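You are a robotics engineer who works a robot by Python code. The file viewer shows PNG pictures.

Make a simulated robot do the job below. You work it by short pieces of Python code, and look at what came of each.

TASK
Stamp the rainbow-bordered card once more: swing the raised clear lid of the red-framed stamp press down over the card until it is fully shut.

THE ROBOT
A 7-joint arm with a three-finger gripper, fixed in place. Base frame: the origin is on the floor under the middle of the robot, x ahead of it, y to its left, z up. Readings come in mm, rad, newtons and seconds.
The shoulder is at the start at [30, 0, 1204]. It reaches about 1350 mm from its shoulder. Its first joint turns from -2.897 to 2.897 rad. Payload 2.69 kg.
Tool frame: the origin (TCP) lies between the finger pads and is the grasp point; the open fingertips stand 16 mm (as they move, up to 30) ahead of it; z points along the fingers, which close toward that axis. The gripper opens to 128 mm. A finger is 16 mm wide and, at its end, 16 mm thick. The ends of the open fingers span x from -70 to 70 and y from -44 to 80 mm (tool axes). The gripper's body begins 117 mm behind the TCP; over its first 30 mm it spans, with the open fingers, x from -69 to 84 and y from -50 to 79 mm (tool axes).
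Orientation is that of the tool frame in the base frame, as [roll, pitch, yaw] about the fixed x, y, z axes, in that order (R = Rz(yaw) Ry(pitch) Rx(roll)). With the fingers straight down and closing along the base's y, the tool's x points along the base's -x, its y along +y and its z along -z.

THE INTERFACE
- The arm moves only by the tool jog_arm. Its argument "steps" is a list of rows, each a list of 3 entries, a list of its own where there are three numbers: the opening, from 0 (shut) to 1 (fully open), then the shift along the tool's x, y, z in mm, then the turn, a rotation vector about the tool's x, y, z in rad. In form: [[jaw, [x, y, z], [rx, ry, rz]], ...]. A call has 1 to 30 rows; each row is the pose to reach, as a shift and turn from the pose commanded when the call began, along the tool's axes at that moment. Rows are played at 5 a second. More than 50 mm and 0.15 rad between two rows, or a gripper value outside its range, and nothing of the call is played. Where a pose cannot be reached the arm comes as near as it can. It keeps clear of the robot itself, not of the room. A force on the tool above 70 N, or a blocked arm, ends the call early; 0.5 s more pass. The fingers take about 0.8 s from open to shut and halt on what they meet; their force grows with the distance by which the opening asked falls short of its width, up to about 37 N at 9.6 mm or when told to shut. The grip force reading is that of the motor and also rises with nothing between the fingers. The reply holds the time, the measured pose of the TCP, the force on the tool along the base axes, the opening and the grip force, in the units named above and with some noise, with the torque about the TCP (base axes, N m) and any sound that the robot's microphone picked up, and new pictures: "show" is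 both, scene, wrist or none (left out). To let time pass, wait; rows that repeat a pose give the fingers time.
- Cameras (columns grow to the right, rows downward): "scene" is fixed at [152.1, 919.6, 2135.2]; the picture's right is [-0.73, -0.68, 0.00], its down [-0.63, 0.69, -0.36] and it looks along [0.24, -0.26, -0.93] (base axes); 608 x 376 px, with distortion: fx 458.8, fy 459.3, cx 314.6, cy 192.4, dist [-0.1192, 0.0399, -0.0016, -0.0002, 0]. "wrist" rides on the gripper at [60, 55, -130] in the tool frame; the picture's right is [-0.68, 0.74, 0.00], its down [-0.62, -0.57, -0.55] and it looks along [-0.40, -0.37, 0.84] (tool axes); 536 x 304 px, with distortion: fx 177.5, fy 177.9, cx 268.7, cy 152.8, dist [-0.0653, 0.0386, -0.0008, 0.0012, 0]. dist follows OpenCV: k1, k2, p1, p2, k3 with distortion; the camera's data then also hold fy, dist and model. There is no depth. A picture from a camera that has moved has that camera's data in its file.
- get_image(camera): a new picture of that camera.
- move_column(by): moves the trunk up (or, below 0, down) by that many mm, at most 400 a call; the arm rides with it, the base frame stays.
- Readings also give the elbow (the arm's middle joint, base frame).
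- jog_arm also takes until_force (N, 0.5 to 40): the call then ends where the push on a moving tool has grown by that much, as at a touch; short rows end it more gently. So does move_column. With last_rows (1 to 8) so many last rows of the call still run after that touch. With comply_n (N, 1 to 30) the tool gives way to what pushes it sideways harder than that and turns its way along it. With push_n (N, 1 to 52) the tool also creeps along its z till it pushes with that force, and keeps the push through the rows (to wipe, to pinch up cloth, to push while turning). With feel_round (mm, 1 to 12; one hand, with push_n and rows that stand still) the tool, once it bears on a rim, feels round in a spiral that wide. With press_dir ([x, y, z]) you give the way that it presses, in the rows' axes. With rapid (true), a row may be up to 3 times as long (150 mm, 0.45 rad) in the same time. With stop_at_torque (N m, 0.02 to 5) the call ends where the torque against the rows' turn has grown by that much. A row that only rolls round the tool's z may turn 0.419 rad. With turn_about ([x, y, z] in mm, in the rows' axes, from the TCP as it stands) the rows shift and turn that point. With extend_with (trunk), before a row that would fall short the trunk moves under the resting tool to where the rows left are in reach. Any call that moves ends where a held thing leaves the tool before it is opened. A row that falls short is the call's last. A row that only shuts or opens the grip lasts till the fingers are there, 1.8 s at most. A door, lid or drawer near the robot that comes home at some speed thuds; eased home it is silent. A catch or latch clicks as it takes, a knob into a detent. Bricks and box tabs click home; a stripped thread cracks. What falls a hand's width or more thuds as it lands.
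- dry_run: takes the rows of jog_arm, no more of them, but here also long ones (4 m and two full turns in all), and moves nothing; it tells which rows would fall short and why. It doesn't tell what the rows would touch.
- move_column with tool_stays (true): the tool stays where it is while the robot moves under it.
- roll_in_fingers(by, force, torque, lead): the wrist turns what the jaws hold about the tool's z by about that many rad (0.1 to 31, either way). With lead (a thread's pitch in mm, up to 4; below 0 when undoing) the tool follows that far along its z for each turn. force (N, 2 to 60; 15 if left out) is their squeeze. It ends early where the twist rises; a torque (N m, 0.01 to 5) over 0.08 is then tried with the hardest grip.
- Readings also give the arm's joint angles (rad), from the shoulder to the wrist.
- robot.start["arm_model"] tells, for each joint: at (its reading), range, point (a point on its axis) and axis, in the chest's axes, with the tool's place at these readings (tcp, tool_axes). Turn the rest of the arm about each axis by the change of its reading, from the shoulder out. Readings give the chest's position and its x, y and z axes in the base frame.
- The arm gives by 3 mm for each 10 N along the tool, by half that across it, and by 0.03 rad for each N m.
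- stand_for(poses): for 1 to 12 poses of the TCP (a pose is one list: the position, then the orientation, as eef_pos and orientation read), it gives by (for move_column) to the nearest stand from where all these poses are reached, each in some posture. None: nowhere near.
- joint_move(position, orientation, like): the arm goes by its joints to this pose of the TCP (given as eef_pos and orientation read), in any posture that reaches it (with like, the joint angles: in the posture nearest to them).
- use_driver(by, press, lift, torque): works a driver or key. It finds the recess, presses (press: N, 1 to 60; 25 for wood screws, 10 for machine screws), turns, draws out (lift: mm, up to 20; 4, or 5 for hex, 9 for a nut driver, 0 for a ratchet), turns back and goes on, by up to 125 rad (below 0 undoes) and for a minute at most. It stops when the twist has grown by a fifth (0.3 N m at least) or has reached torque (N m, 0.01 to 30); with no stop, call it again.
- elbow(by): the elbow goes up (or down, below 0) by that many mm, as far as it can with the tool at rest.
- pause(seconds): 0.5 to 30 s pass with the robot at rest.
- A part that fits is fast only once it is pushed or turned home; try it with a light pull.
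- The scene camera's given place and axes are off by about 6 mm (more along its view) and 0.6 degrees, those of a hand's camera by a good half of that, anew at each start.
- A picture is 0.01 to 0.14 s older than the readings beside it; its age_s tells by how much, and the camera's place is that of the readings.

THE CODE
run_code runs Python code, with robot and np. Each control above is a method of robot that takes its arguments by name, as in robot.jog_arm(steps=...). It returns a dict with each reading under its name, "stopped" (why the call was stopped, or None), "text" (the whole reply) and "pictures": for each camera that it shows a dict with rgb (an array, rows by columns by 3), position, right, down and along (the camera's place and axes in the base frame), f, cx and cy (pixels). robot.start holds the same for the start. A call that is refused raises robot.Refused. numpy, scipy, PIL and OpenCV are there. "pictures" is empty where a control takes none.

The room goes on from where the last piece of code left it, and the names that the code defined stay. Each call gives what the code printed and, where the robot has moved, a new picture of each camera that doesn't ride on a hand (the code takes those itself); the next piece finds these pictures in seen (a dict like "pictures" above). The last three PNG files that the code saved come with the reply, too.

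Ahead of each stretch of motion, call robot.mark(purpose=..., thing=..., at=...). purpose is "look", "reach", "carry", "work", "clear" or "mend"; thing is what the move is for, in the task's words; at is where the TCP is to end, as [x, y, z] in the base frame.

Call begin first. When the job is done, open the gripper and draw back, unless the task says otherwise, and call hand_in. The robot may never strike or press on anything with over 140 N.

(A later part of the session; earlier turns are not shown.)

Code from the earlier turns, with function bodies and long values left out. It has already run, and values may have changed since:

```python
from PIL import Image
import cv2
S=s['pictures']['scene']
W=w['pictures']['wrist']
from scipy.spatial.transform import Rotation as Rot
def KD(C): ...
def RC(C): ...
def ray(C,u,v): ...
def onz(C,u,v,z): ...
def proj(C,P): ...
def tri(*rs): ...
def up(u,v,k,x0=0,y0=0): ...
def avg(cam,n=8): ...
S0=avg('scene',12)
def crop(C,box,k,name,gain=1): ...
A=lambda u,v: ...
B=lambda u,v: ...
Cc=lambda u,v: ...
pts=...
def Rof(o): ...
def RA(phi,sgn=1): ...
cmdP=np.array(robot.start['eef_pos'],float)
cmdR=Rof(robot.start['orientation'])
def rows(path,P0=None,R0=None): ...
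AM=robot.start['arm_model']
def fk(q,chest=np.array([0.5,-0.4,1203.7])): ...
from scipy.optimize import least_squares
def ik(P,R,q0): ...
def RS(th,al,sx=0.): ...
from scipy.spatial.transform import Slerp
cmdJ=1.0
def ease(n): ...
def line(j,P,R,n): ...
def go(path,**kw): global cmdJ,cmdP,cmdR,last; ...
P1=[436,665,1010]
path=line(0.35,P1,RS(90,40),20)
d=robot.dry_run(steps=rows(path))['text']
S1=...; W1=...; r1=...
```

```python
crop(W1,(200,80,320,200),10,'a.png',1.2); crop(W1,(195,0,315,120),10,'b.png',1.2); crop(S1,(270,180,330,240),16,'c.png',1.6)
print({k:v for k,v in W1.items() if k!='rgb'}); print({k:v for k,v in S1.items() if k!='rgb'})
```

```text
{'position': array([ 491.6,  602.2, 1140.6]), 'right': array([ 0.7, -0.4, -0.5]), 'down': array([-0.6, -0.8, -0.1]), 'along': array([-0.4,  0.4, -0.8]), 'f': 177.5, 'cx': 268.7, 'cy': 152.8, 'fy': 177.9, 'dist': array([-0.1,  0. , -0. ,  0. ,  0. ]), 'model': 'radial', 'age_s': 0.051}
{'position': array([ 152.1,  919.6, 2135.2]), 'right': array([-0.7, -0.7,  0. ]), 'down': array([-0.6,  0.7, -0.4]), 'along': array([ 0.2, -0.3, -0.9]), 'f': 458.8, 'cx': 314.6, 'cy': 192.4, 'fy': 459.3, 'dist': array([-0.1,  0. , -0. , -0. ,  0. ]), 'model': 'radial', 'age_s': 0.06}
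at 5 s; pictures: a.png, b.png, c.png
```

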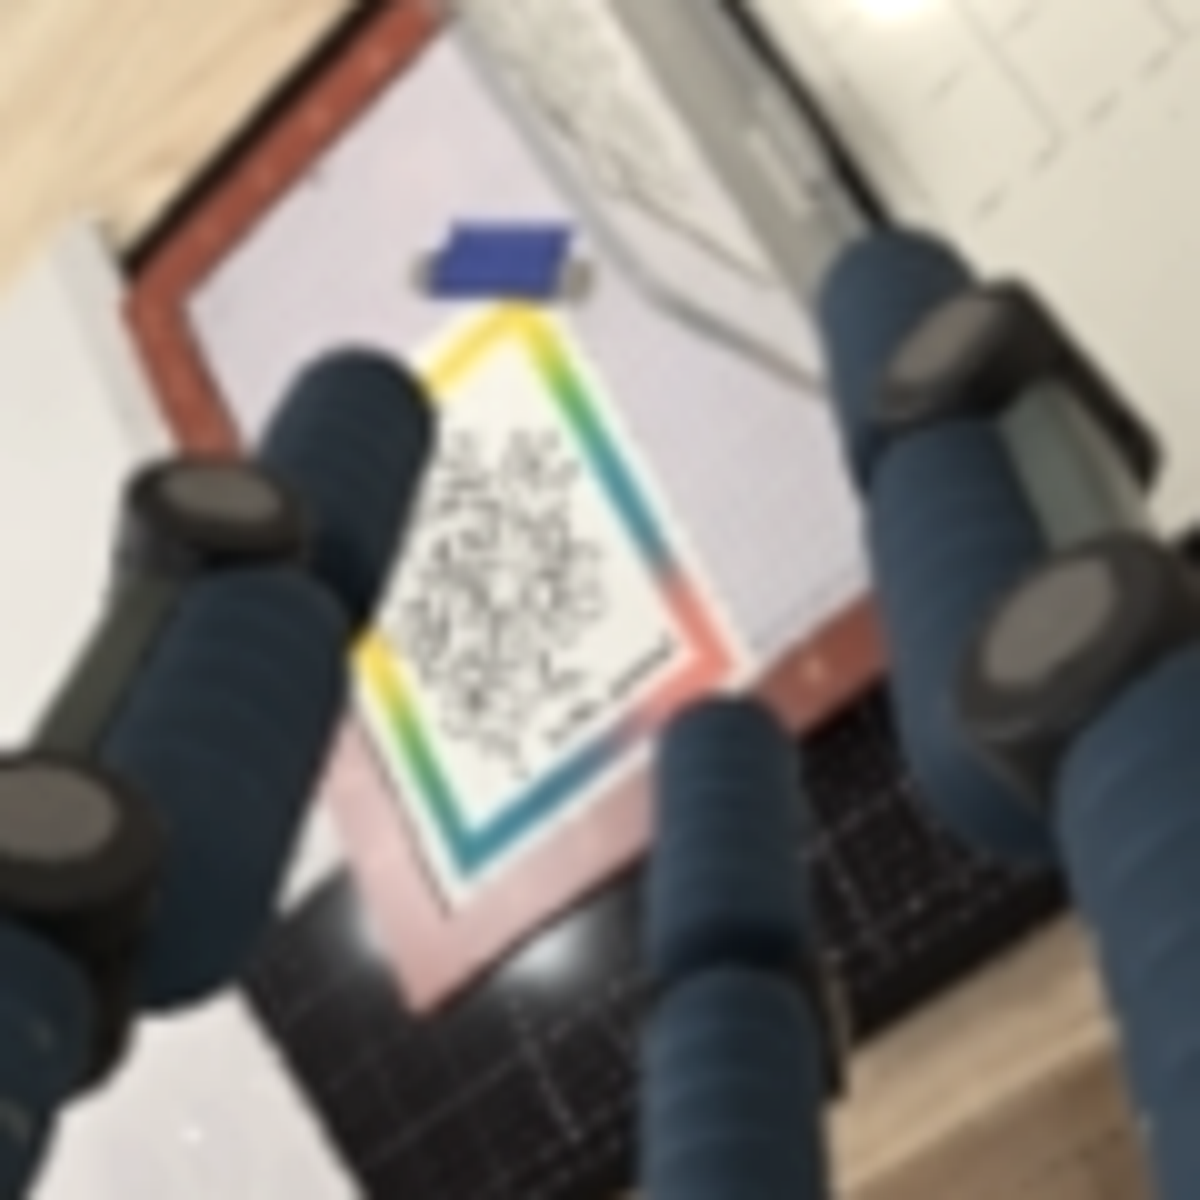

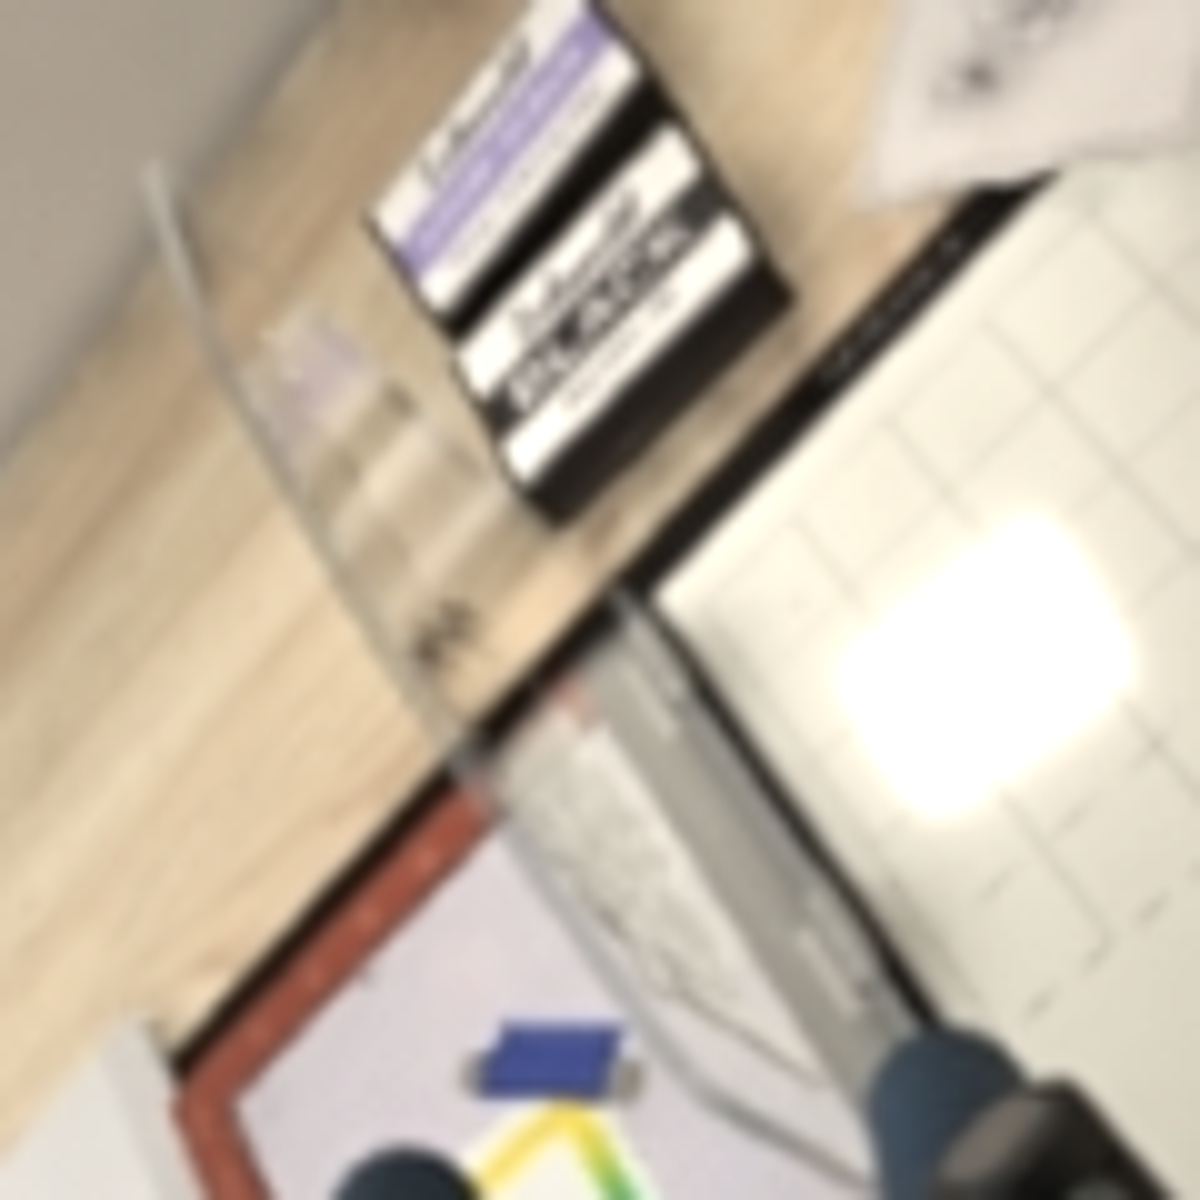

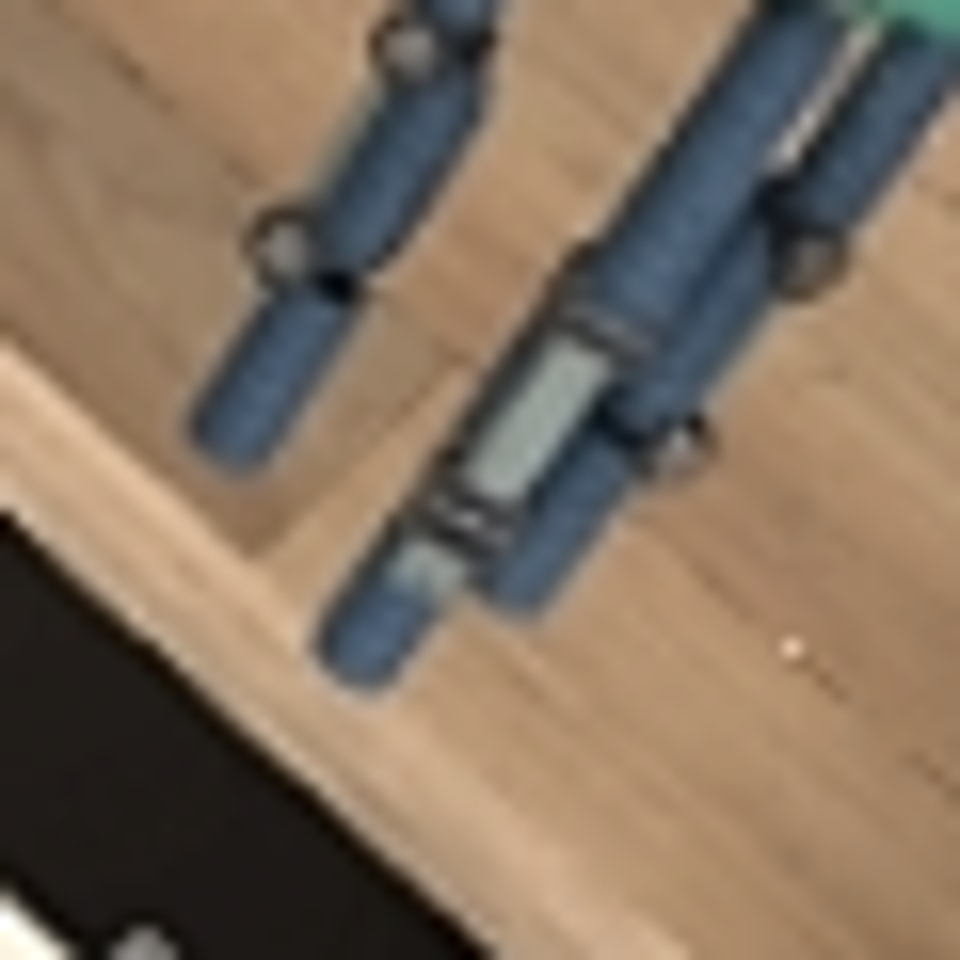

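```python
a=lambda u,v:up(u,v,10,200,80); b=lambda u,v:up(u,v,10,195,0); c=lambda u,v:up(u,v,16,270,180); w3=lambda u,v:up(u,v,3)
obs={ # name: [(cam,uv)]
'redF0':[('S',Cc(1113,731)),('W1',a(420,1018))],
'inF0':[('S',Cc(1056,720)),('W1',a(456,912))],
'inF1':[('S',Cc(738,1070)),('W1',a(186,303))],
'redF1':[('S',Cc(742,1140)),('W1',a(118,298))],
'cpink':[('S',A(857,838)),('W1',a(742,664))],
'cblue':[('S',Cc(1040,720)),('W1',a(465,882))],
'cyel':[('S',Cc(718,780)),('W1',a(523,300))],
'lid0':[('S',A(552,212)),('W1',a(648,295))],
'lid1':[('S',B(262,540)),('W1',b(150,162))],
'wm0':[('S',Cc(556,182)),('W1',w3(1190,231))],
'wm1':[('S',B(392,695)),('W1',b(655,595))],
'bm':[('S',Cc(575,66)),('W1',w3(1328,238))],
'p0':[('S',Cc(1248,729)),('W1',w3(718,613))],
'p1':[('S',w3(1205,988)),('W1',w3(632,700))],
'br0':[('S',w3(523,370)),('W0',w3(1312,290))],
'br1':[('S',w3(696,511)),('W0',w3(1203,55))],
'tc':[('S',w3(385,219)),('W0',w3(1358,468))],
}
views={'W0':(W,robot.start),'W1':(W1,r1)}
fobs=[('W1',90,a(898,305),c(237,425)),('W1',210,a(727,757),c(522,573)),('W1',330,a(358,422),c(365,643))]
def adj(C,dp,dr):
    D=dict(C); R=RC(C); D['position']=np.array(C['position'])+R@dp; R2=R@Rot.from_rotvec(dr).as_matrix()
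    D['right'],D['down'],D['along']=R2.T; return D
def bundle():
    global X,PT,SC
    names=list(obs)
    def cams(x):
        d={k:adj(v[0],x[6:9],x[9:12]) for k,v in views.items()}; d['S']=adj(S,x[:3],x[3:6]); return d
    c0=cams(np.zeros(12))
    x0=np.r_[np.zeros(12),20,8,750,np.concatenate([tri(*[ray(c0[k],*uv) for k,uv in obs[n]])[0] for n in names])]
    def f(x):
        cs=cams(x); P=dict(zip(names,x[15:].reshape(-1,3)))
        r=[x[:3]/[4,4,7],x[3:6]/0.007,x[6:9]/2.5,x[9:12]/0.004,[(x[13]-8)/1]]
        for n in names:
            for k,uv in obs[n]: r.append((proj(cs[k],P[n])[0]-uv)/0.5)
        for k,ang,uw,us in fobs:
            rr=views[k][1]; rad=rr['gripper_width']/2+x[13]
            p=np.array(rr['eef_pos'])+Rof(rr['orientation'])@[rad*np.cos(np.radians(ang)),rad*np.sin(np.radians(ang)),x[12]]
            if uw is not None: r.append((proj(cs[k],p)[0]-uw)/0.7)
            if us is not None: r.append((proj(cs['S'],p)[0]-us)/0.5)
        r.append([(P[n][2]-x[14])/1.5 for n in ('br0','br1','tc')]); r.append([(P[n][2]-x[14]-4)/2 for n in ('wm0','wm1','bm','p0','p1')])
        for g in (('redF0','redF1','inF0','inF1'),('cpink','cblue','cyel')):
            z=np.array([P[n][2] for n in g]); r.append((z-z.mean())/1)
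        return np.concatenate(r)
    s=least_squares(f,x0,loss='soft_l1',x_scale='jac'); X=s.x; PT=dict(zip(names,X[15:].reshape(-1,3))); SC=cams(X)['S']
    sd=np.sqrt(np.diag(np.linalg.inv(s.jac.T@s.jac)))
    print('cost',s.cost,X[:3],np.degrees(X[3:6]),X[6:9],np.degrees(X[9:12]),X[12:15])
    for i,n in enumerate(names): print(n,PT[n],sd[15+3*i:18+3*i])
    print(s.fun)
bundle()
```

```text
cost 8.447931488298188 [ 3.5  2.9 -2.6] [-0.2  0.2  0.1] [3.1 3.  0.5] [-0.3  0.   0.2] [ 26.3   8.  748. ]
redF0 [214.9 748.6 763.8] [2.4 3.3 3.8]
inF0 [239.7 765.2 764.1] [2.1 3.1 3.8]
inF1 [239.6 990.9 763.8] [2.2 4.1 3.8]
redF1 [ 216.1 1013.3  764. ] [2.4 4.3 3.9]
cpink [345.9 770.9 764.4] [1.5 2.9 3.8]
cblue [245.9 770.6 764.3] [2.  3.1 3.8]
cyel [341.7 898.9 764.3] [1.6 3.5 3.8]
lid0 [428.6 745.2 937.8] [0.9 2.7 2.8]
lid1 [ 429.4 1002.6  938.6] [1.5 3.7 2.8]
wm0 [626.1 733.8 751.6] [1.8 2.4 4.3]
wm1 [ 435.4 1019.2  753.5] [1.8 4.2 4.2]
bm [665.2 682.1 752.4] [2.1 2.1 4.4]
p0 [167.1 702.5 752.1] [2.5 3.1 4. ]
p1 [ 17.9 677.5 751.2] [3.4 3.4 4. ]
br0 [1029.9  674.5  747.8] [3.7 2.6 4.2]
br1 [752.9 660.7 747.9] [2.  2.3 4.2]
tc [1319.7  653.2  748. ] [5.7 3.1 4.2]
[ 0.9  0.7 -0.4 -0.6  0.5  0.2  1.2  1.2  0.2 -1.4  0.1  0.7  0.   1.
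 -0.4 -0.1 -1.   0.   0.2  0.3  0.1 -0.  -0.1 -0.2 -0.  -0.4  0.   0.
  0.5 -0.   0.1  0.1  0.1 -0.2  0.  -0.   0.2  0.2 -0.  -0.  -0.2  2.4
  0.2  0.2 -0.5  0.2  0.1  0.1 -0.1 -0.1 -0.6 -0.3 -0.  -0.6  0.2  0.4
  0.7 -0.5 -0.   0.   0.2  0.   0.   0.  -0.  -0.2 -0.1 -0.4  0.1  0.1
 -0.2  0.1 -0.1 -0.3 -0.4 -0.2 -0.3  0.1  0.3  0.1  0.4  0.6  0.2  0.5
  0.3 -0.2  0.1 -0.5  0.1 -0.1  0.1  0.1  0.3 -0.1 -0.1 -0.  -0.2  0.8
  0.2  0.  -0.4 -0.1  0.1  0.1 -0.1  0.  -0.  -0. ]
at 5 s; pictures: none, as the robot has not moved
```

```python
WC=adj(W1,X[6:9],X[9:12])
def plane(C,p,q):
    o,d=ray(C,*p);_,e=ray(C,*q);n=np.cross(d,e);n/=np.linalg.norm(n);return n,n@o
n1,d1=plane(SC,A(560,215),A(590,325)); n2,d2=plane(WC,a(655,300),a(820,388))
for z in (938,850,780,765): print(z,np.linalg.solve([n1,n2,[0,0,1]],[d1,d2,z]),np.linalg.solve([[0,1,0],n2,[0,0,1]],[746,d2,z]))
for k,v in pts.items(): print(k,onz(SC,*v,764))
for k,v in dict(grayback0=b(622,590),grayback1=b(925,1030),grayfront0=b(575,675),grayfront1=b(865,1130),hl=b(660,700),hm=b(828,965)).items(): print(k,onz(WC,*v,764),onz(WC,*v,772))
print(tri(ray(SC,*B(540,575)),ray(WC,*b(665,690))),tri(ray(SC,*B(960,140)),ray(WC,*b(838,950))))
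def ortho(C,z,name,x0=190,x1=480,y0=700,y1=1050,k=3,gain=1.3):
    xs,ys=np.meshgrid(np.arange(x0,x1,1/k),np.arange(y1,y0,-1/k)); uv=proj(C,np.c_[xs.ravel(),ys.ravel(),np.full(xs.size,z)]).reshape(*xs.shape,2).astype(np.float32)
    im=np.clip(cv2.remap(C['rgb'],uv[...,0],uv[...,1],cv2.INTER_CUBIC)*gain,0,255).astype(np.uint8)
    for x in range(x0//50*50+50,x1,50): cv2.line(im,(int((x-x0)*k),0),(int((x-x0)*k),15),(0,255,0)); cv2.putText(im,str(x),(int((x-x0)*k),28),0,.5,(0,255,0))
    for y in range(y0//50*50+50,y1,50): cv2.line(im,(0,int((y1-y)*k)),(15,int((y1-y)*k)),(0,255,0)); cv2.putText(im,str(y),(17,int((y1-y)*k)),0,.5,(0,255,0))
    Image.fromarray(im).save(name)
SC['rgb']=S0['rgb']; ortho(SC,764,'a.png'); ortho(WC,764,'b.png')
```

```text
938 [426.3 748.9 938. ] [427.7 746.  938. ]
850 [429.8 746.7 850. ] [430.1 746.  850. ]
780 [432.6 744.9 780. ] [432.1 746.  780. ]
765 [433.2 744.6 765. ] [432.5 746.  765. ]
redH0 [404.7 747.8 764. ]
redH1 [ 408.6 1009.6  764. ]
redF0 [215.6 750.  764. ]
redF1 [ 215.8 1012.8  764. ]
h0 [430.7 766.1 764. ]
hm [428.6 872.2 764. ]
h1 [427.9 984.3 764. ]
inH0 [406.1 768.3 764. ]
inH1 [405.8 990.9 764. ]
inF1 [239.5 991.  764. ]
inF0 [239.9 765.  764. ]
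grayback0 [ 430.2 1020.1  764. ] [ 431.6 1011.1  772. ]
grayback1 [431.3 841.  764. ] [432.6 835.8 772. ]
grayfront0 [ 405.6 1010.4  764. ] [ 407.5 1001.6  772. ]
grayfront1 [405.5 830.4 764. ] [407.4 825.5 772. ]
hl [421.9 979.8 764. ] [423.4 971.6 772. ]
hm [420.2 874.8 764. ] [421.8 868.9 772. ]
(array([426.5, 982.8, 763.6]), [2.2786107296537437, 2.278610729653793]) (array([426.4, 873.1, 769. ]), [1.2485081970061407, 1.248508197006223])
at 5 s; pictures: a.png, b.png
```

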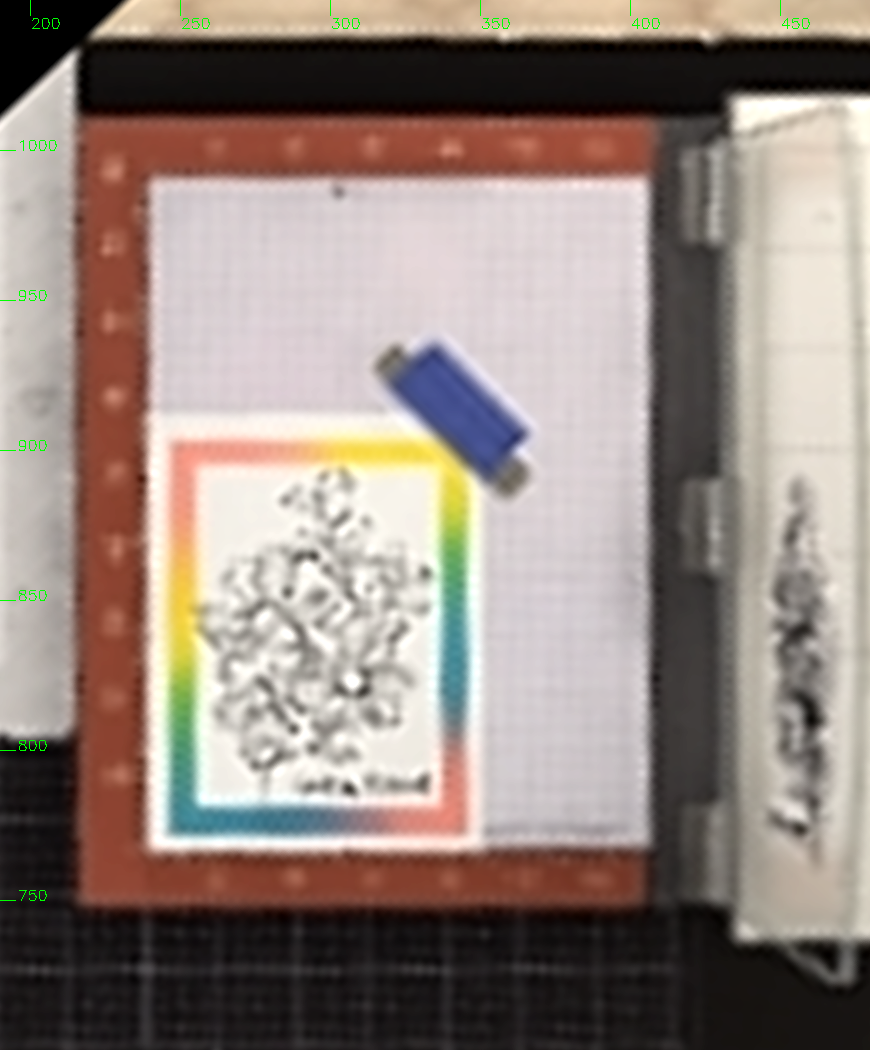

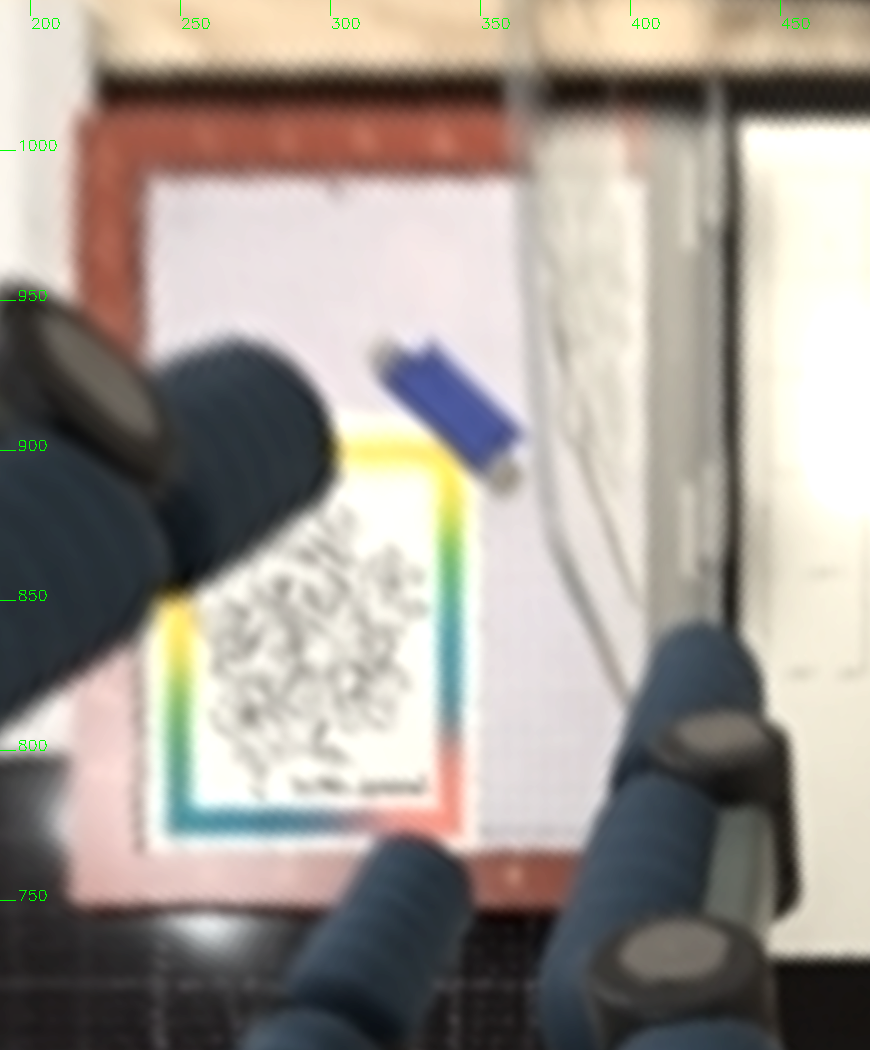

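```python
H=np.array([427.,0,767.]); YE=747.; N0,N1=-0.5,4.5; ZT=24.
def lidax(th):
    t=np.radians(th); return np.array([-np.cos(t),0,np.sin(t)]),np.array([np.sin(t),0,np.cos(t)])
def tips(w,z=ZT):
    r=w/2+8; return np.array([[r*np.cos(x),r*np.sin(x),z] for x in np.radians([90,210,330])])
def clear(P,R,w,th):
    u,n=lidax(th); out=[]
    pts_=np.array([tips(w,z) for z in np.linspace(-30,ZT,55)])@R.T+P
    nn=(pts_-H)@n; dy=np.maximum(YE-pts_[...,1],0)
    for i in range(3):
        dn=nn[:,i]-N1 if i==0 else N0-nn[:,i]
        d=np.where(dy[:,i]>0,np.hypot(dy[:,i],np.maximum(dn,0)),dn); out.append(d.min()-8)
    return np.array(out)
from scipy.optimize import brentq
def cage(th,al,w,ins,rad):
    R=RS(th,al); u,n=lidax(th); T=tips(w)@R.T
    P=H+u*(rad-T[0]@u); P[1]=YE+ins-T[1:,1].min()
    def g(s):
        c_=clear(P+n*s,R,w,th); return c_[0]-c_[1:].min()
    P=P+n*brentq(g,-20,25); return P,R
def sched(th):
    s=(90-th)/78
    return 40-5*s, float(np.interp(th,[12,35,80,90],[46,46,30,28])), 6+6*s, 138-3*s
for th in (90,80,70,60,50,40,30,20,12):
    al,w,ins,rad=sched(th); P,R=cage(th,al,w,ins,rad); T=tips(w)@R.T+P
    print(th,w,P,clear(P,R,w,th),'y',T[:,1],'rad',(T-H)@lidax(th)[0],'z',T[:,2])
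P2,R2=cage(90,*sched(90))
pth=[(sched(th)[1]/128,*cage(th,*sched(th))) for th in (90,70,50,30,12)]
pth+=[(46/128,pth[-1][1]+[0,-25,-10],RS(0,40)),(40/128,[292,745,797],RS(0,78))]
print(robot.dry_run(steps=rows(pth))['text'])
path=[]
for s in ease(10):
    P=cmdP+(P2-cmdP)*s; P[0]=cmdP[0]+(P2[0]-cmdP[0])*min(1,1-(1-min(s/0.6,1))**2)
    path.append((cmdJ+(28/128-cmdJ)*s,P,R2)); print(P,clear(P,R2,path[-1][0]*128,90))
```

```text
90 28.0 [423.5 746.9 920.4] [6. 6. 6.] y [765.2 753.  777.5] rad [138.  123.4 152.6] z [905.  890.4 919.6]
80 30.0 [396.9 748.7 918.3] [4.3 7.8 4.3] y [769.2 753.8 778.8] rad [137.6 124.5 155.5] z [905.4 886.6 917.1]
70 33.55555555555556 [370.7 750.8 910.9] [2.9 9.7 2.9] y [773.8 754.5 780.4] rad [137.2 124.9 159.2] z [901.2 877.2 909.4]
60 37.111111111111114 [346.5 752.7 898.6] [ 1.4 10.8  1.4] y [778.4 755.3 781.1] rad [136.8 124.7 162.8] z [892.5 863.  896. ]
50 40.666666666666664 [325.5 754.2 881.8] [ 0.2 11.2  0.2] y [782.8 756.1 780.9] rad [136.5 123.7 166. ] z [879.7 844.8 877.2]
40 44.22222222222222 [308.8 755.2 861.5] [-0.3 10.9 -0.3] y [786.8 756.8 779.4] rad [136.1 121.6 168.6] z [863.8 823.7 853.9]
30 46.0 [297.5 754.9 839.1] [-0.4  9.5 -0.4] y [789.1 757.6 776. ] rad [135.7 118.6 169.1] z [845.3 802.2 827.4]
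20 46.0 [291.5 753.4 816. ] [0.1 7.2 0.1] y [789.4 758.4 771.1] rad [135.3 115.2 167.4] z [825.1 781.6 799.5]
12 46.0 [290.  751.8 797.5] [1.  5.4 1. ] y [788.7 759.  766.7] rad [135.  112.2 165.3] z [808.3 765.9 777. ]
every row is in reach
[ 435.   667.  1007.8] [62.2 70.7 37.3]
[ 432.3  672.8 1001.4] [55.6 64.8 32.3]
[428.9 681.9 991.5] [45.5 55.8 25. ]
[425.7 693.3 979.1] [33.5 44.7 16.7]
[423.8 705.9 965.2] [21.3 32.5  9.7]
[423.5 718.6 951.4] [11.7 20.5  7.5]
[423.5 730.  938.9] [ 7.7 11.   6.9]
[423.5 739.  929. ] [6.8 6.6 6.4]
[423.5 744.9 922.6] [6.2 6.1 6.1]
[423.5 746.9 920.4] [6. 6. 6.]
at 5 s; pictures: scene
```

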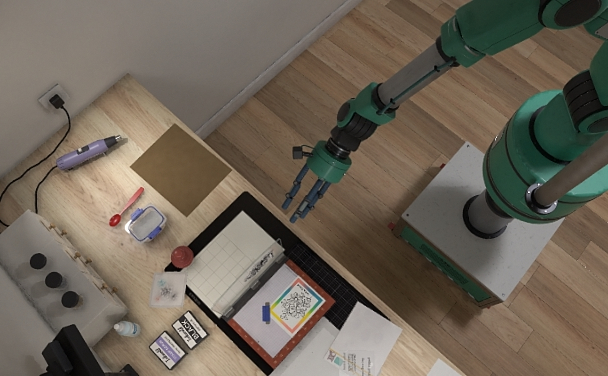

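```python
robot.mark(purpose='reach',thing='clear lid of the stamp press',at=P2.tolist())
go(path)
W2=avg('wrist',8); S2=avg('scene',8); r2=last
crop(W2,(0,0,536,304),3,'w.png'); crop(S2,(230,190,330,290),10,'s.png',1.3)
```

```text
time_s: 6.8
eef_pos: [422.4, 746.0, 920.0]
orientation: [-3.14, -0.871, 1.569]
wrist_force: [0.3, -0.4, 0.9]
moment: [-0.02, -0.03, -0.02]
gripper_width: 28.5
finger_force: 0.2
joint angles: [-0.935, 0.318, 0.913, 1.37, 1.983, 0.517, 0.665]
elbow: [244.9, 293.5, 1514.7]
joints allow a turn about the tool's z of: [2.443, -4.189]
trunk travel left (down, up): [-151.0, 199.0]
chest position: [0.4, -0.4, 1203.7]
chest axes: [[1.0, 0.0, 0.0], [0.0, 1.0, -0.0001], [0.0, 0.0001, 1.0]]
stopped None err [-1.1 -0.9 -0.4] [-0.1  0.1 -0. ]
at 7 s; pictures: scene, w.png, s.png
```

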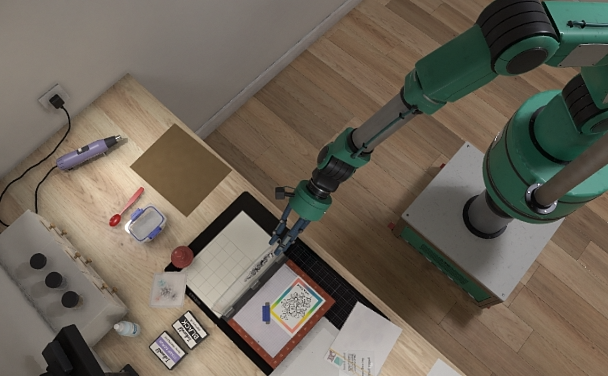

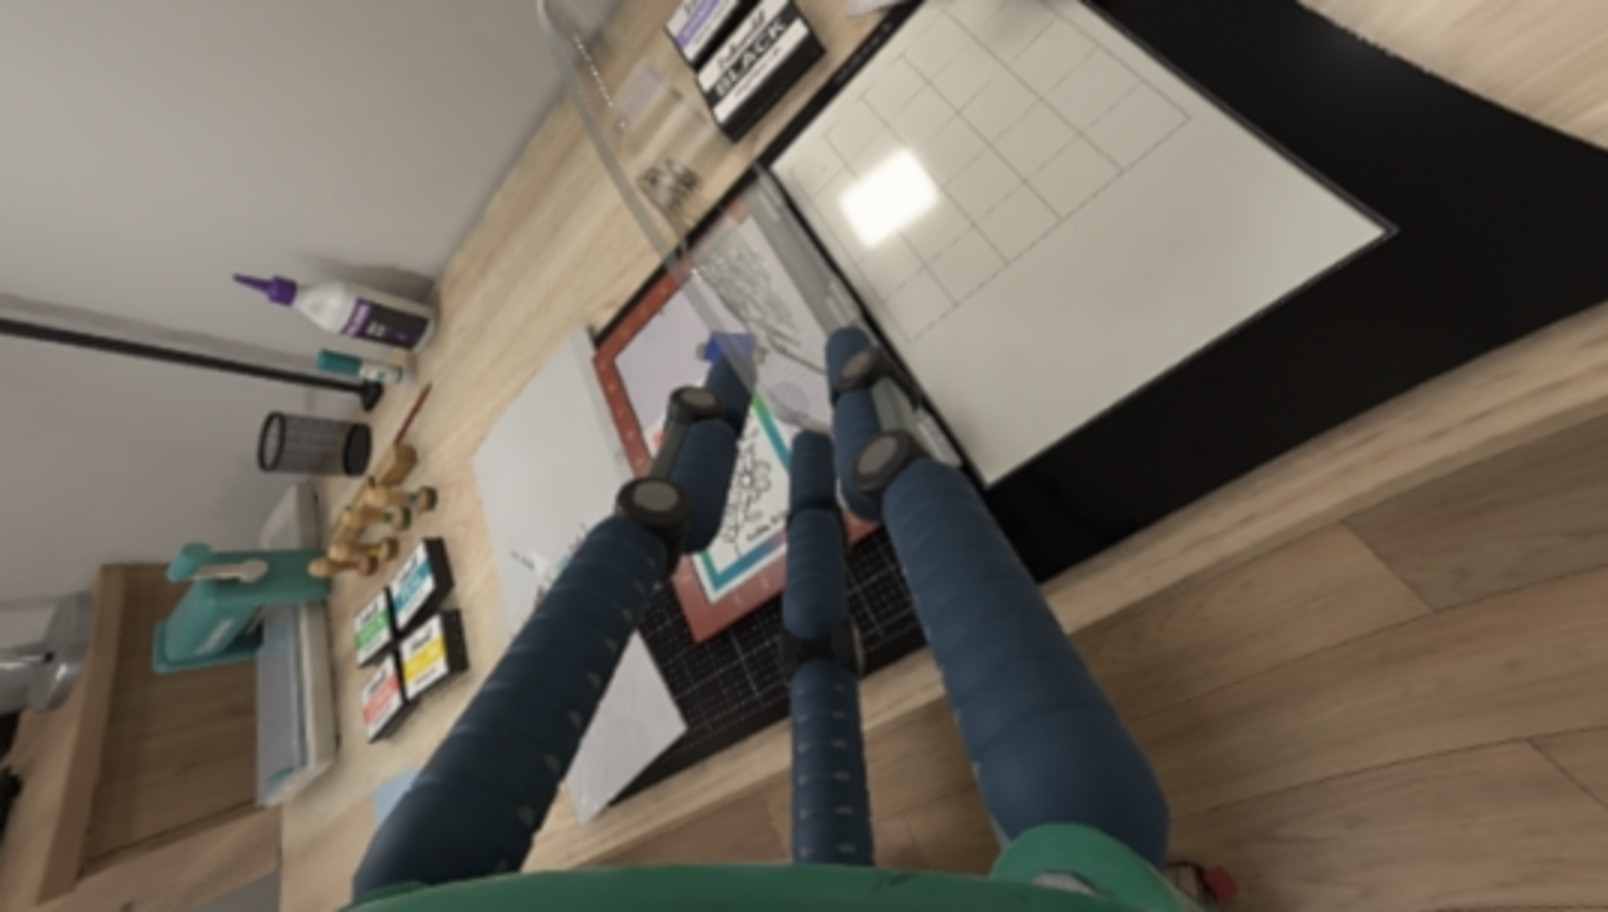

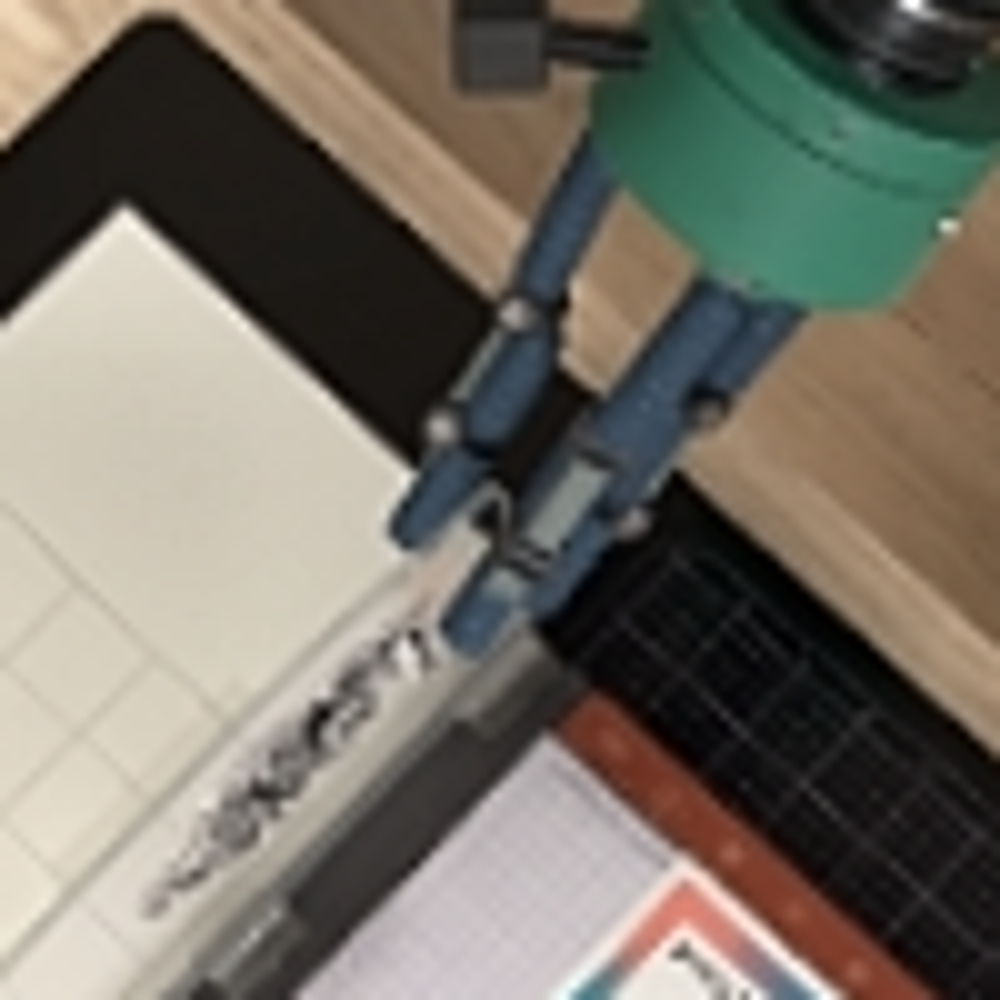

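```python
crop(W2,(190,100,310,220),10,'a.png',1.4); crop(W2,(225,45,345,175),9,'b.png',1.4)
WC2=adj(W2,X[6:9],X[9:12])
for n in PT: print(n,(proj(WC2,PT[n])[0]+.5-[190,100])*10,(proj(WC2,PT[n])[0]+.5)*3)
T=tips(28.5,26.3)@Rof(r2['orientation']).T+r2['eef_pos']
print((proj(WC2,T)+.5-[190,100])*10,(proj(SC,T)+.5-[230,190])*10)
```

```text
redF0 [ 427.3 1144.6] [698.2 643.4]
inF0 [ 475.3 1016.8] [712.6 605. ]
inF1 [146.  195.9] [613.8 358.8]
redF1 [ 68.2 190. ] [590.5 357. ]
cpink [849.6 719.2] [824.9 515.8]
cblue [484.8 979. ] [715.4 593.7]
cyel [560.3 208.2] [738.1 362.5]
lid0 [694.7 382.2] [778.4 414.7]
lid1 [ -110.6 -1141.9] [536.8 -42.6]
wm0 [2748.  -234.7] [1394.4  229.6]
wm1 [ 670.6 -443.3] [771.2 167. ]
bm [3995.2 -283.6] [1768.6  214.9]
p0 [ 399.9 1431.1] [690.  729.3]
p1 [  47.2 1752.8] [584.2 825.8]
br0 [ 33023978.6 -16082024.5] [ 9907763.6 -4824307.3]
br1 [12101.2 -2734. ] [4200.4 -520.2]
tc [-17675353.    9494004.9] [-5302035.9  2848501.5]
[[932.5 173.2]
 [808.6 504.3]
 [539.3 257.1]] [[422.  531.7]
 [543.3 592.2]
 [473.3 632.1]]
at 7 s; pictures: a.png, b.png
```

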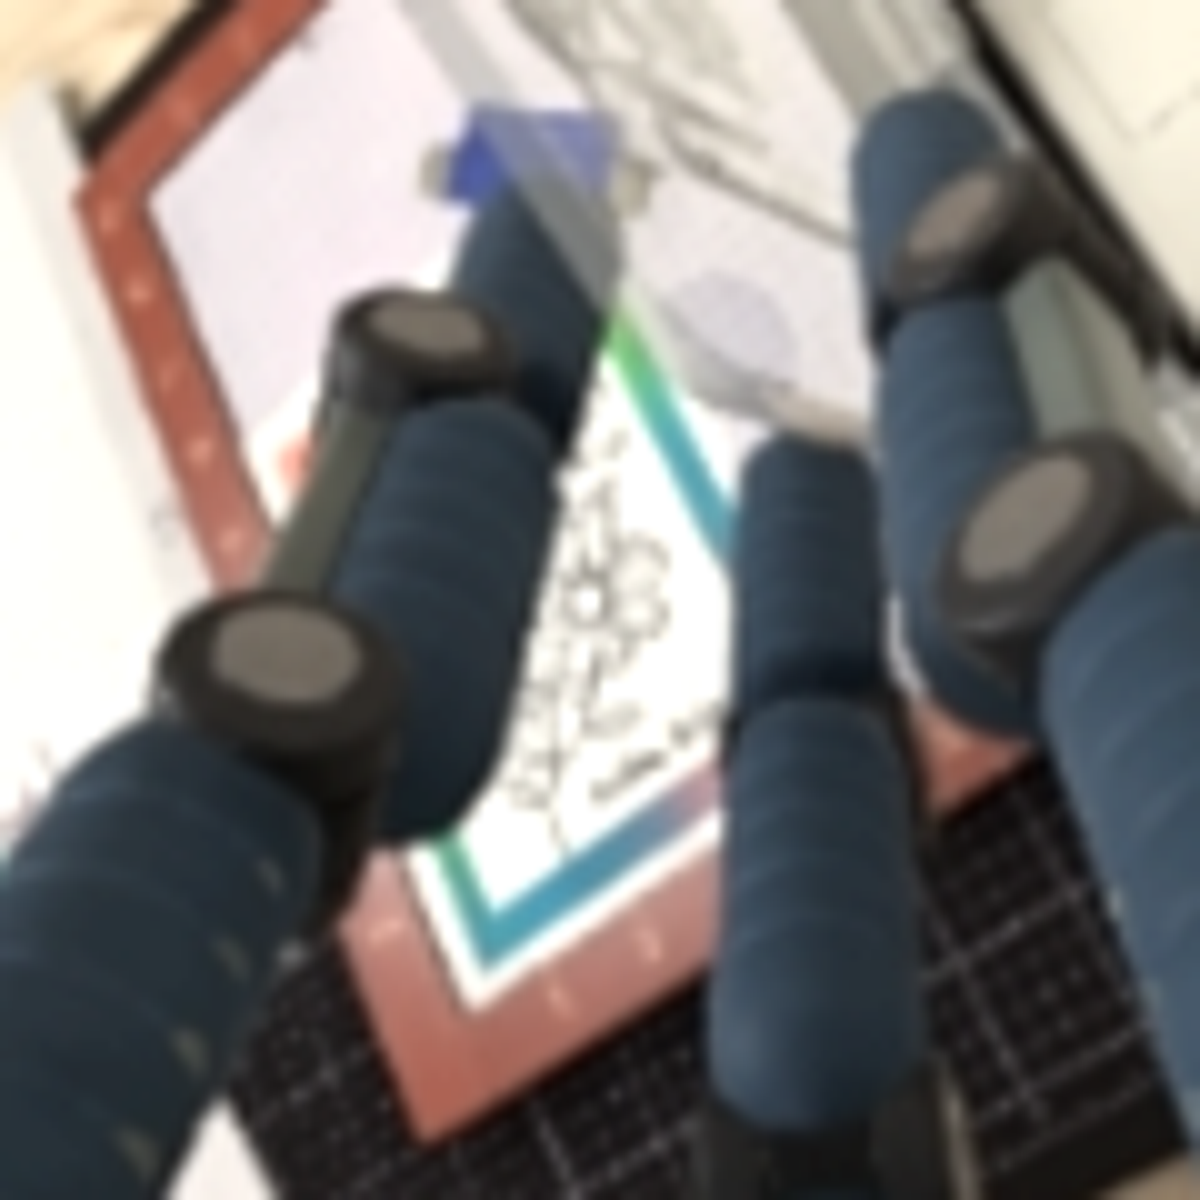

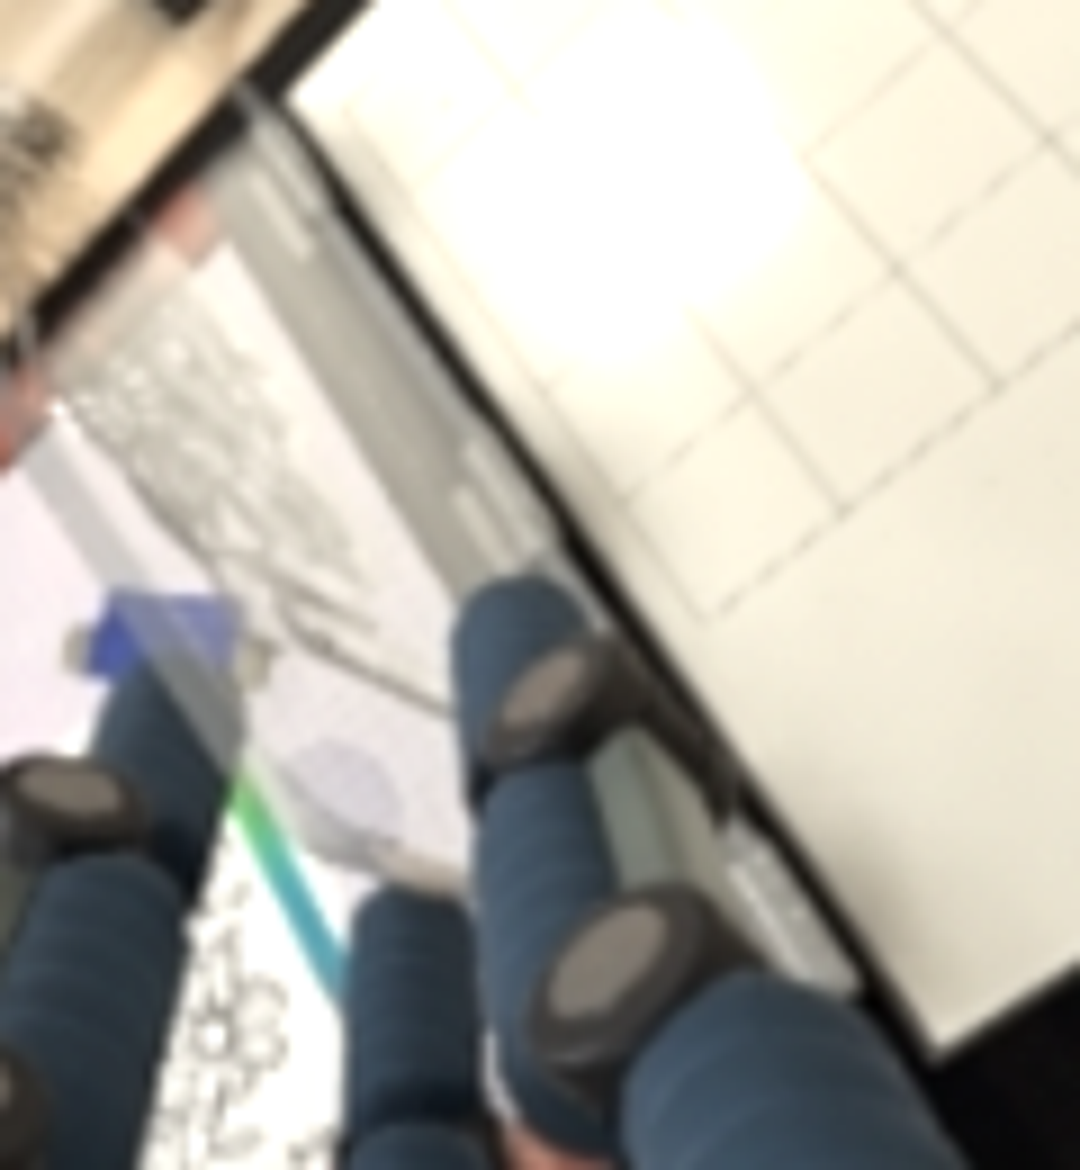

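```python
a2=lambda u,v:up(u,v,10,190,100); s2=lambda u,v:up(u,v,10,230,190)
views['W2']=(W2,r2)
for n,uv in dict(redF0=a2(422,1147),inF0=a2(472,1012),inF1=a2(148,203),redF1=a2(70,195),cblue=a2(483,978),lid0=a2(700,385),wm0=w3(1388,231),p0=w3(688,728),p1=w3(582,825)).items(): obs[n].append(('W2',uv))
fobs+=[('W2',90,a2(930,165),s2(412,527)),('W2',210,a2(805,497),None),('W2',330,a2(543,258),s2(465,630))]
bundle()
```

```text
cost 14.111814931016431 [ 3.3  3.2 -6.2] [-0.2  0.2 -0. ] [ 3.2  2.8 -0.3] [-0.5  0.   0.1] [ 26.4   8.  747.4]
redF0 [212.7 747.7 762.9] [2.  2.3 2.8]
inF0 [238.2 765.1 763. ] [1.8 2.3 2.8]
inF1 [237.5 990.5 762.5] [1.9 3.  2.8]
redF1 [ 213.9 1013.   762.8] [2.  3.1 2.8]
cpink [345.  770.6 763.4] [1.4 2.3 2.9]
cblue [244.5 770.1 763.3] [1.8 2.3 2.8]
cyel [340.5 898.9 763.3] [1.5 2.6 2.9]
lid0 [428.4 745.2 936.8] [0.7 2.  2.1]
lid1 [ 428.4 1003.2  938.2] [1.2 2.9 2.3]
wm0 [625.7 734.5 750.6] [1.6 1.8 3.4]
wm1 [ 434.2 1019.6  752.7] [1.6 3.1 3.3]
bm [665.6 682.2 751.8] [1.7 1.9 3.5]
p0 [165.4 701.8 751.7] [2.2 2.3 2.9]
p1 [ 15.7 676.2 751.3] [2.9 2.7 2.9]
br0 [1030.6  674.8  747.1] [3.1 2.1 3.3]
br1 [753.  660.5 747.2] [1.8 1.8 3.3]
tc [1321.1  654.   747.3] [4.7 2.7 3.2]
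[ 0.8  0.8 -0.9 -0.6  0.6 -0.1  1.3  1.1 -0.1 -2.   0.   0.3  0.   1.4
 -0.2 -0.5 -0.5  0.5 -0.2 -0.2  0.5  0.  -0.2  0.3  0.4  0.3 -0.3 -0.1
  0.4 -0.3 -0.8 -0.1 -0.1  0.2  0.9 -0.2 -0.5 -0.2  0.1  0.   0.2 -0.3
  0.1 -0.2  0.2  0.1  0.   0.1 -0.  -0.  -0.1  2.1  0.1  0.7 -0.3 -0.3
 -0.1  0.   0.   0.  -0.  -0.4 -0.3 -1.4  0.3  0.4 -0.1 -0.6  0.1  0.3
  0.8 -0.9 -0.2 -0.1  0.3 -0.   0.1 -0.4 -0.2  0.4  0.2 -0.1 -0.1 -0.9
  0.1  0.5 -0.   0.2 -0.3  0.2 -0.1 -0.3 -0.6 -0.2 -0.3  0.1  0.2  0.1
  0.3  0.4  0.1  0.   0.2 -0.4 -0.4 -1.   0.   0.  -0.2 -0.4  0.1  0.2
  0.9  1.4  0.5  0.3  0.6 -0.6 -0.5  1.  -0.1 -0.2 -0.1 -0.  -0.4  0.7
  0.2  0.1 -0.1  0.1 -0.   0.2 -0.3  0.   0.  -0. ]
at 7 s; pictures: none, as the robot has not moved
```

```python
def cage2(th,al,w,ins,rad):
    u,n=lidax(th)
    def mk(x):
        R=RS(th,al)@Rot.from_rotvec([0,0,x[0]]).as_matrix(); T=tips(w)@R.T
        P=H+u*(rad-T[2]@u)+n*x[1]; P[1]=YE+ins-T[1:,1].min(); return P,R
    def g(x):
        c_=clear(*mk(x),w,th); return [c_[0]-c_[2],c_[1]-c_[2]]
    return mk(least_squares(g,[0,0.],x_scale=[.05,1]).x)
def sched(th):
    s=(90-th)/72
    return 40-10*s, float(np.interp(th,[18,45,80,90],[43,43,31,28])), 6+5*s, 152.6+10*s
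pth=[]
for th in (90,85,80,70,60,50,40,30,24,18):
    al,w,ins,rad=sched(th); P,R=cage2(th,al,w,ins,rad); T=tips(w)@R.T+P; pth.append((w/128,P,R))
    print(th,round(w),P,clear(P,R,w,th),'y',T[:,1],'rad',(T-H)@lidax(th)[0],'z',T[:,2])
pth+=[(43/128,[288,718,791],RS(0,30)),(43/128,[288,725,815],RS(0,40)),(20/128,[292,815,797],RS(0,50))]
print(robot.dry_run(steps=rows(pth))['text'])
```

```text
90 28 [423.5 746.9 920.4] [6. 6. 6.] y [765.2 753.  777.5] rad [138.  123.4 152.6] z [905.  890.4 919.6]
85 30 [410.6 748.  919.3] [5.8 5.8 5.8] y [768.2 753.3 778.1] rad [138.  122.7 153.3] z [906.1 888.  918.3]
80 31 [397.9 748.9 916.9] [5.6 5.6 5.6] y [770.9 753.7 778.5] rad [137.9 121.9 154. ] z [906.  884.4 915.4]
70 34 [373.6 750.5 908.3] [5.1 5.1 5.1] y [775.9 754.4 778.4] rad [137.4 119.4 155.4] z [902.1 873.8 905.4]
60 38 [351.6 751.3 895.3] [4.6 4.6 4.6] y [779.9 755.1 777.3] rad [136.7 116.6 156.8] z [893.9 859.5 890.3]
50 41 [332.6 751.6 878.7] [4.5 4.5 4.5] y [782.9 755.8 775.4] rad [135.8 113.4 158.2] z [881.9 842.3 871. ]
40 43 [316.9 751.  859.9] [4.2 4.2 4.2] y [784.2 756.5 772.5] rad [135.6 111.7 159.5] z [867.  824.3 849. ]
30 43 [304.2 749.6 839.4] [3.9 3.9 3.9] y [783.9 757.2 769. ] rad [136.3 111.6 160.9] z [849.4 806.  825.2]
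24 43 [298.2 748.7 826.3] [3.9 3.9 3.9] y [783.4 757.6 766.9] rad [136.8 111.8 161.8] z [837.6 794.3 810. ]
18 43 [293.5 747.8 812.6] [4.1 4.1 4.1] y [782.8 758.  764.9] rad [137.4 112.1 162.6] z [825.2 782.3 794.3]
every row is in reach
at 7 s; pictures: scene
```

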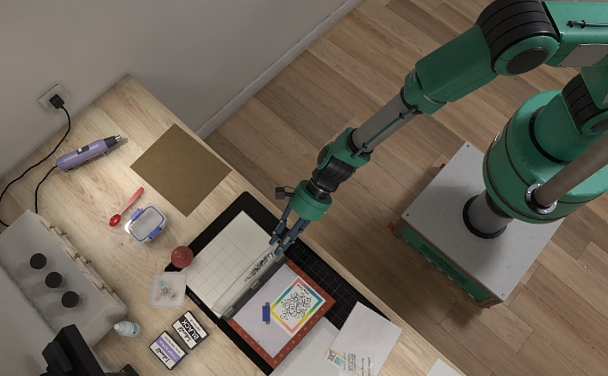

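```python
ths=90-70*ease(24); path=[]
for i,th in enumerate(ths):
    P,R=cage2(th,*sched(th)); wj=sched(ths[min(i+2,23)])[1]
    wj=28+np.ceil((wj-28-0.8)/3.8)*3.8
    path.append((wj/128,P,R))
print([round(p[0]*128,1) for p in path])
d=robot.dry_run(steps=rows(path))['text']; print(d)
if d.startswith('every'):
    robot.mark(purpose='work',thing='clear lid of the stamp press',at=path[-1][1].tolist())
    go(path,until_force=15)
    W3=avg('wrist',8); S3=avg('scene',8); r3=last
    crop(W3,(0,0,536,304),3,'w.png'); crop(S3,(200,210,366,376),7,'s.png',1.3); crop(W3,(200,80,320,200),10,'a.png',1.4)
```

```text
[np.float64(28.0), np.float64(31.8), np.float64(31.8), np.float64(31.8), np.float64(31.8), np.float64(35.6), np.float64(35.6), np.float64(39.4), np.float64(39.4), np.float64(39.4), np.float64(43.2), np.float64(43.2), np.float64(43.2), np.float64(43.2), np.float64(43.2), np.float64(43.2), np.float64(43.2), np.float64(43.2), np.float64(43.2), np.float64(43.2), np.float64(43.2), np.float64(43.2), np.float64(43.2), np.float64(43.2)]
every row is in reach
time_s: 15.0
eef_pos: [294.8, 746.2, 816.4]
orientation: [2.118, -0.259, 2.986]
wrist_force: [-1.3, 0.1, -0.8]
moment: [-0.01, -0.03, 0.03]
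gripper_width: 43.5
finger_force: 0.3
joint angles: [-1.089, 0.166, 1.532, 1.007, 2.449, 0.675, -0.953]
elbow: [175.5, 278.8, 1400.6]
joints allow a turn about the tool's z of: [4.189, -2.094]
trunk travel left (down, up): [-151.0, 199.0]
chest position: [0.2, 0.5, 1206.7]
chest axes: [[1.0, 0.0, 0.0], [0.0, 1.0, -0.0001], [0.0, 0.0001, 1.0]]
stopped None err [-0.1 -1.9 -0.8] [ 0.1 -0.2  0.1]
at 15 s; pictures: scene, w.png, s.png, a.png
```

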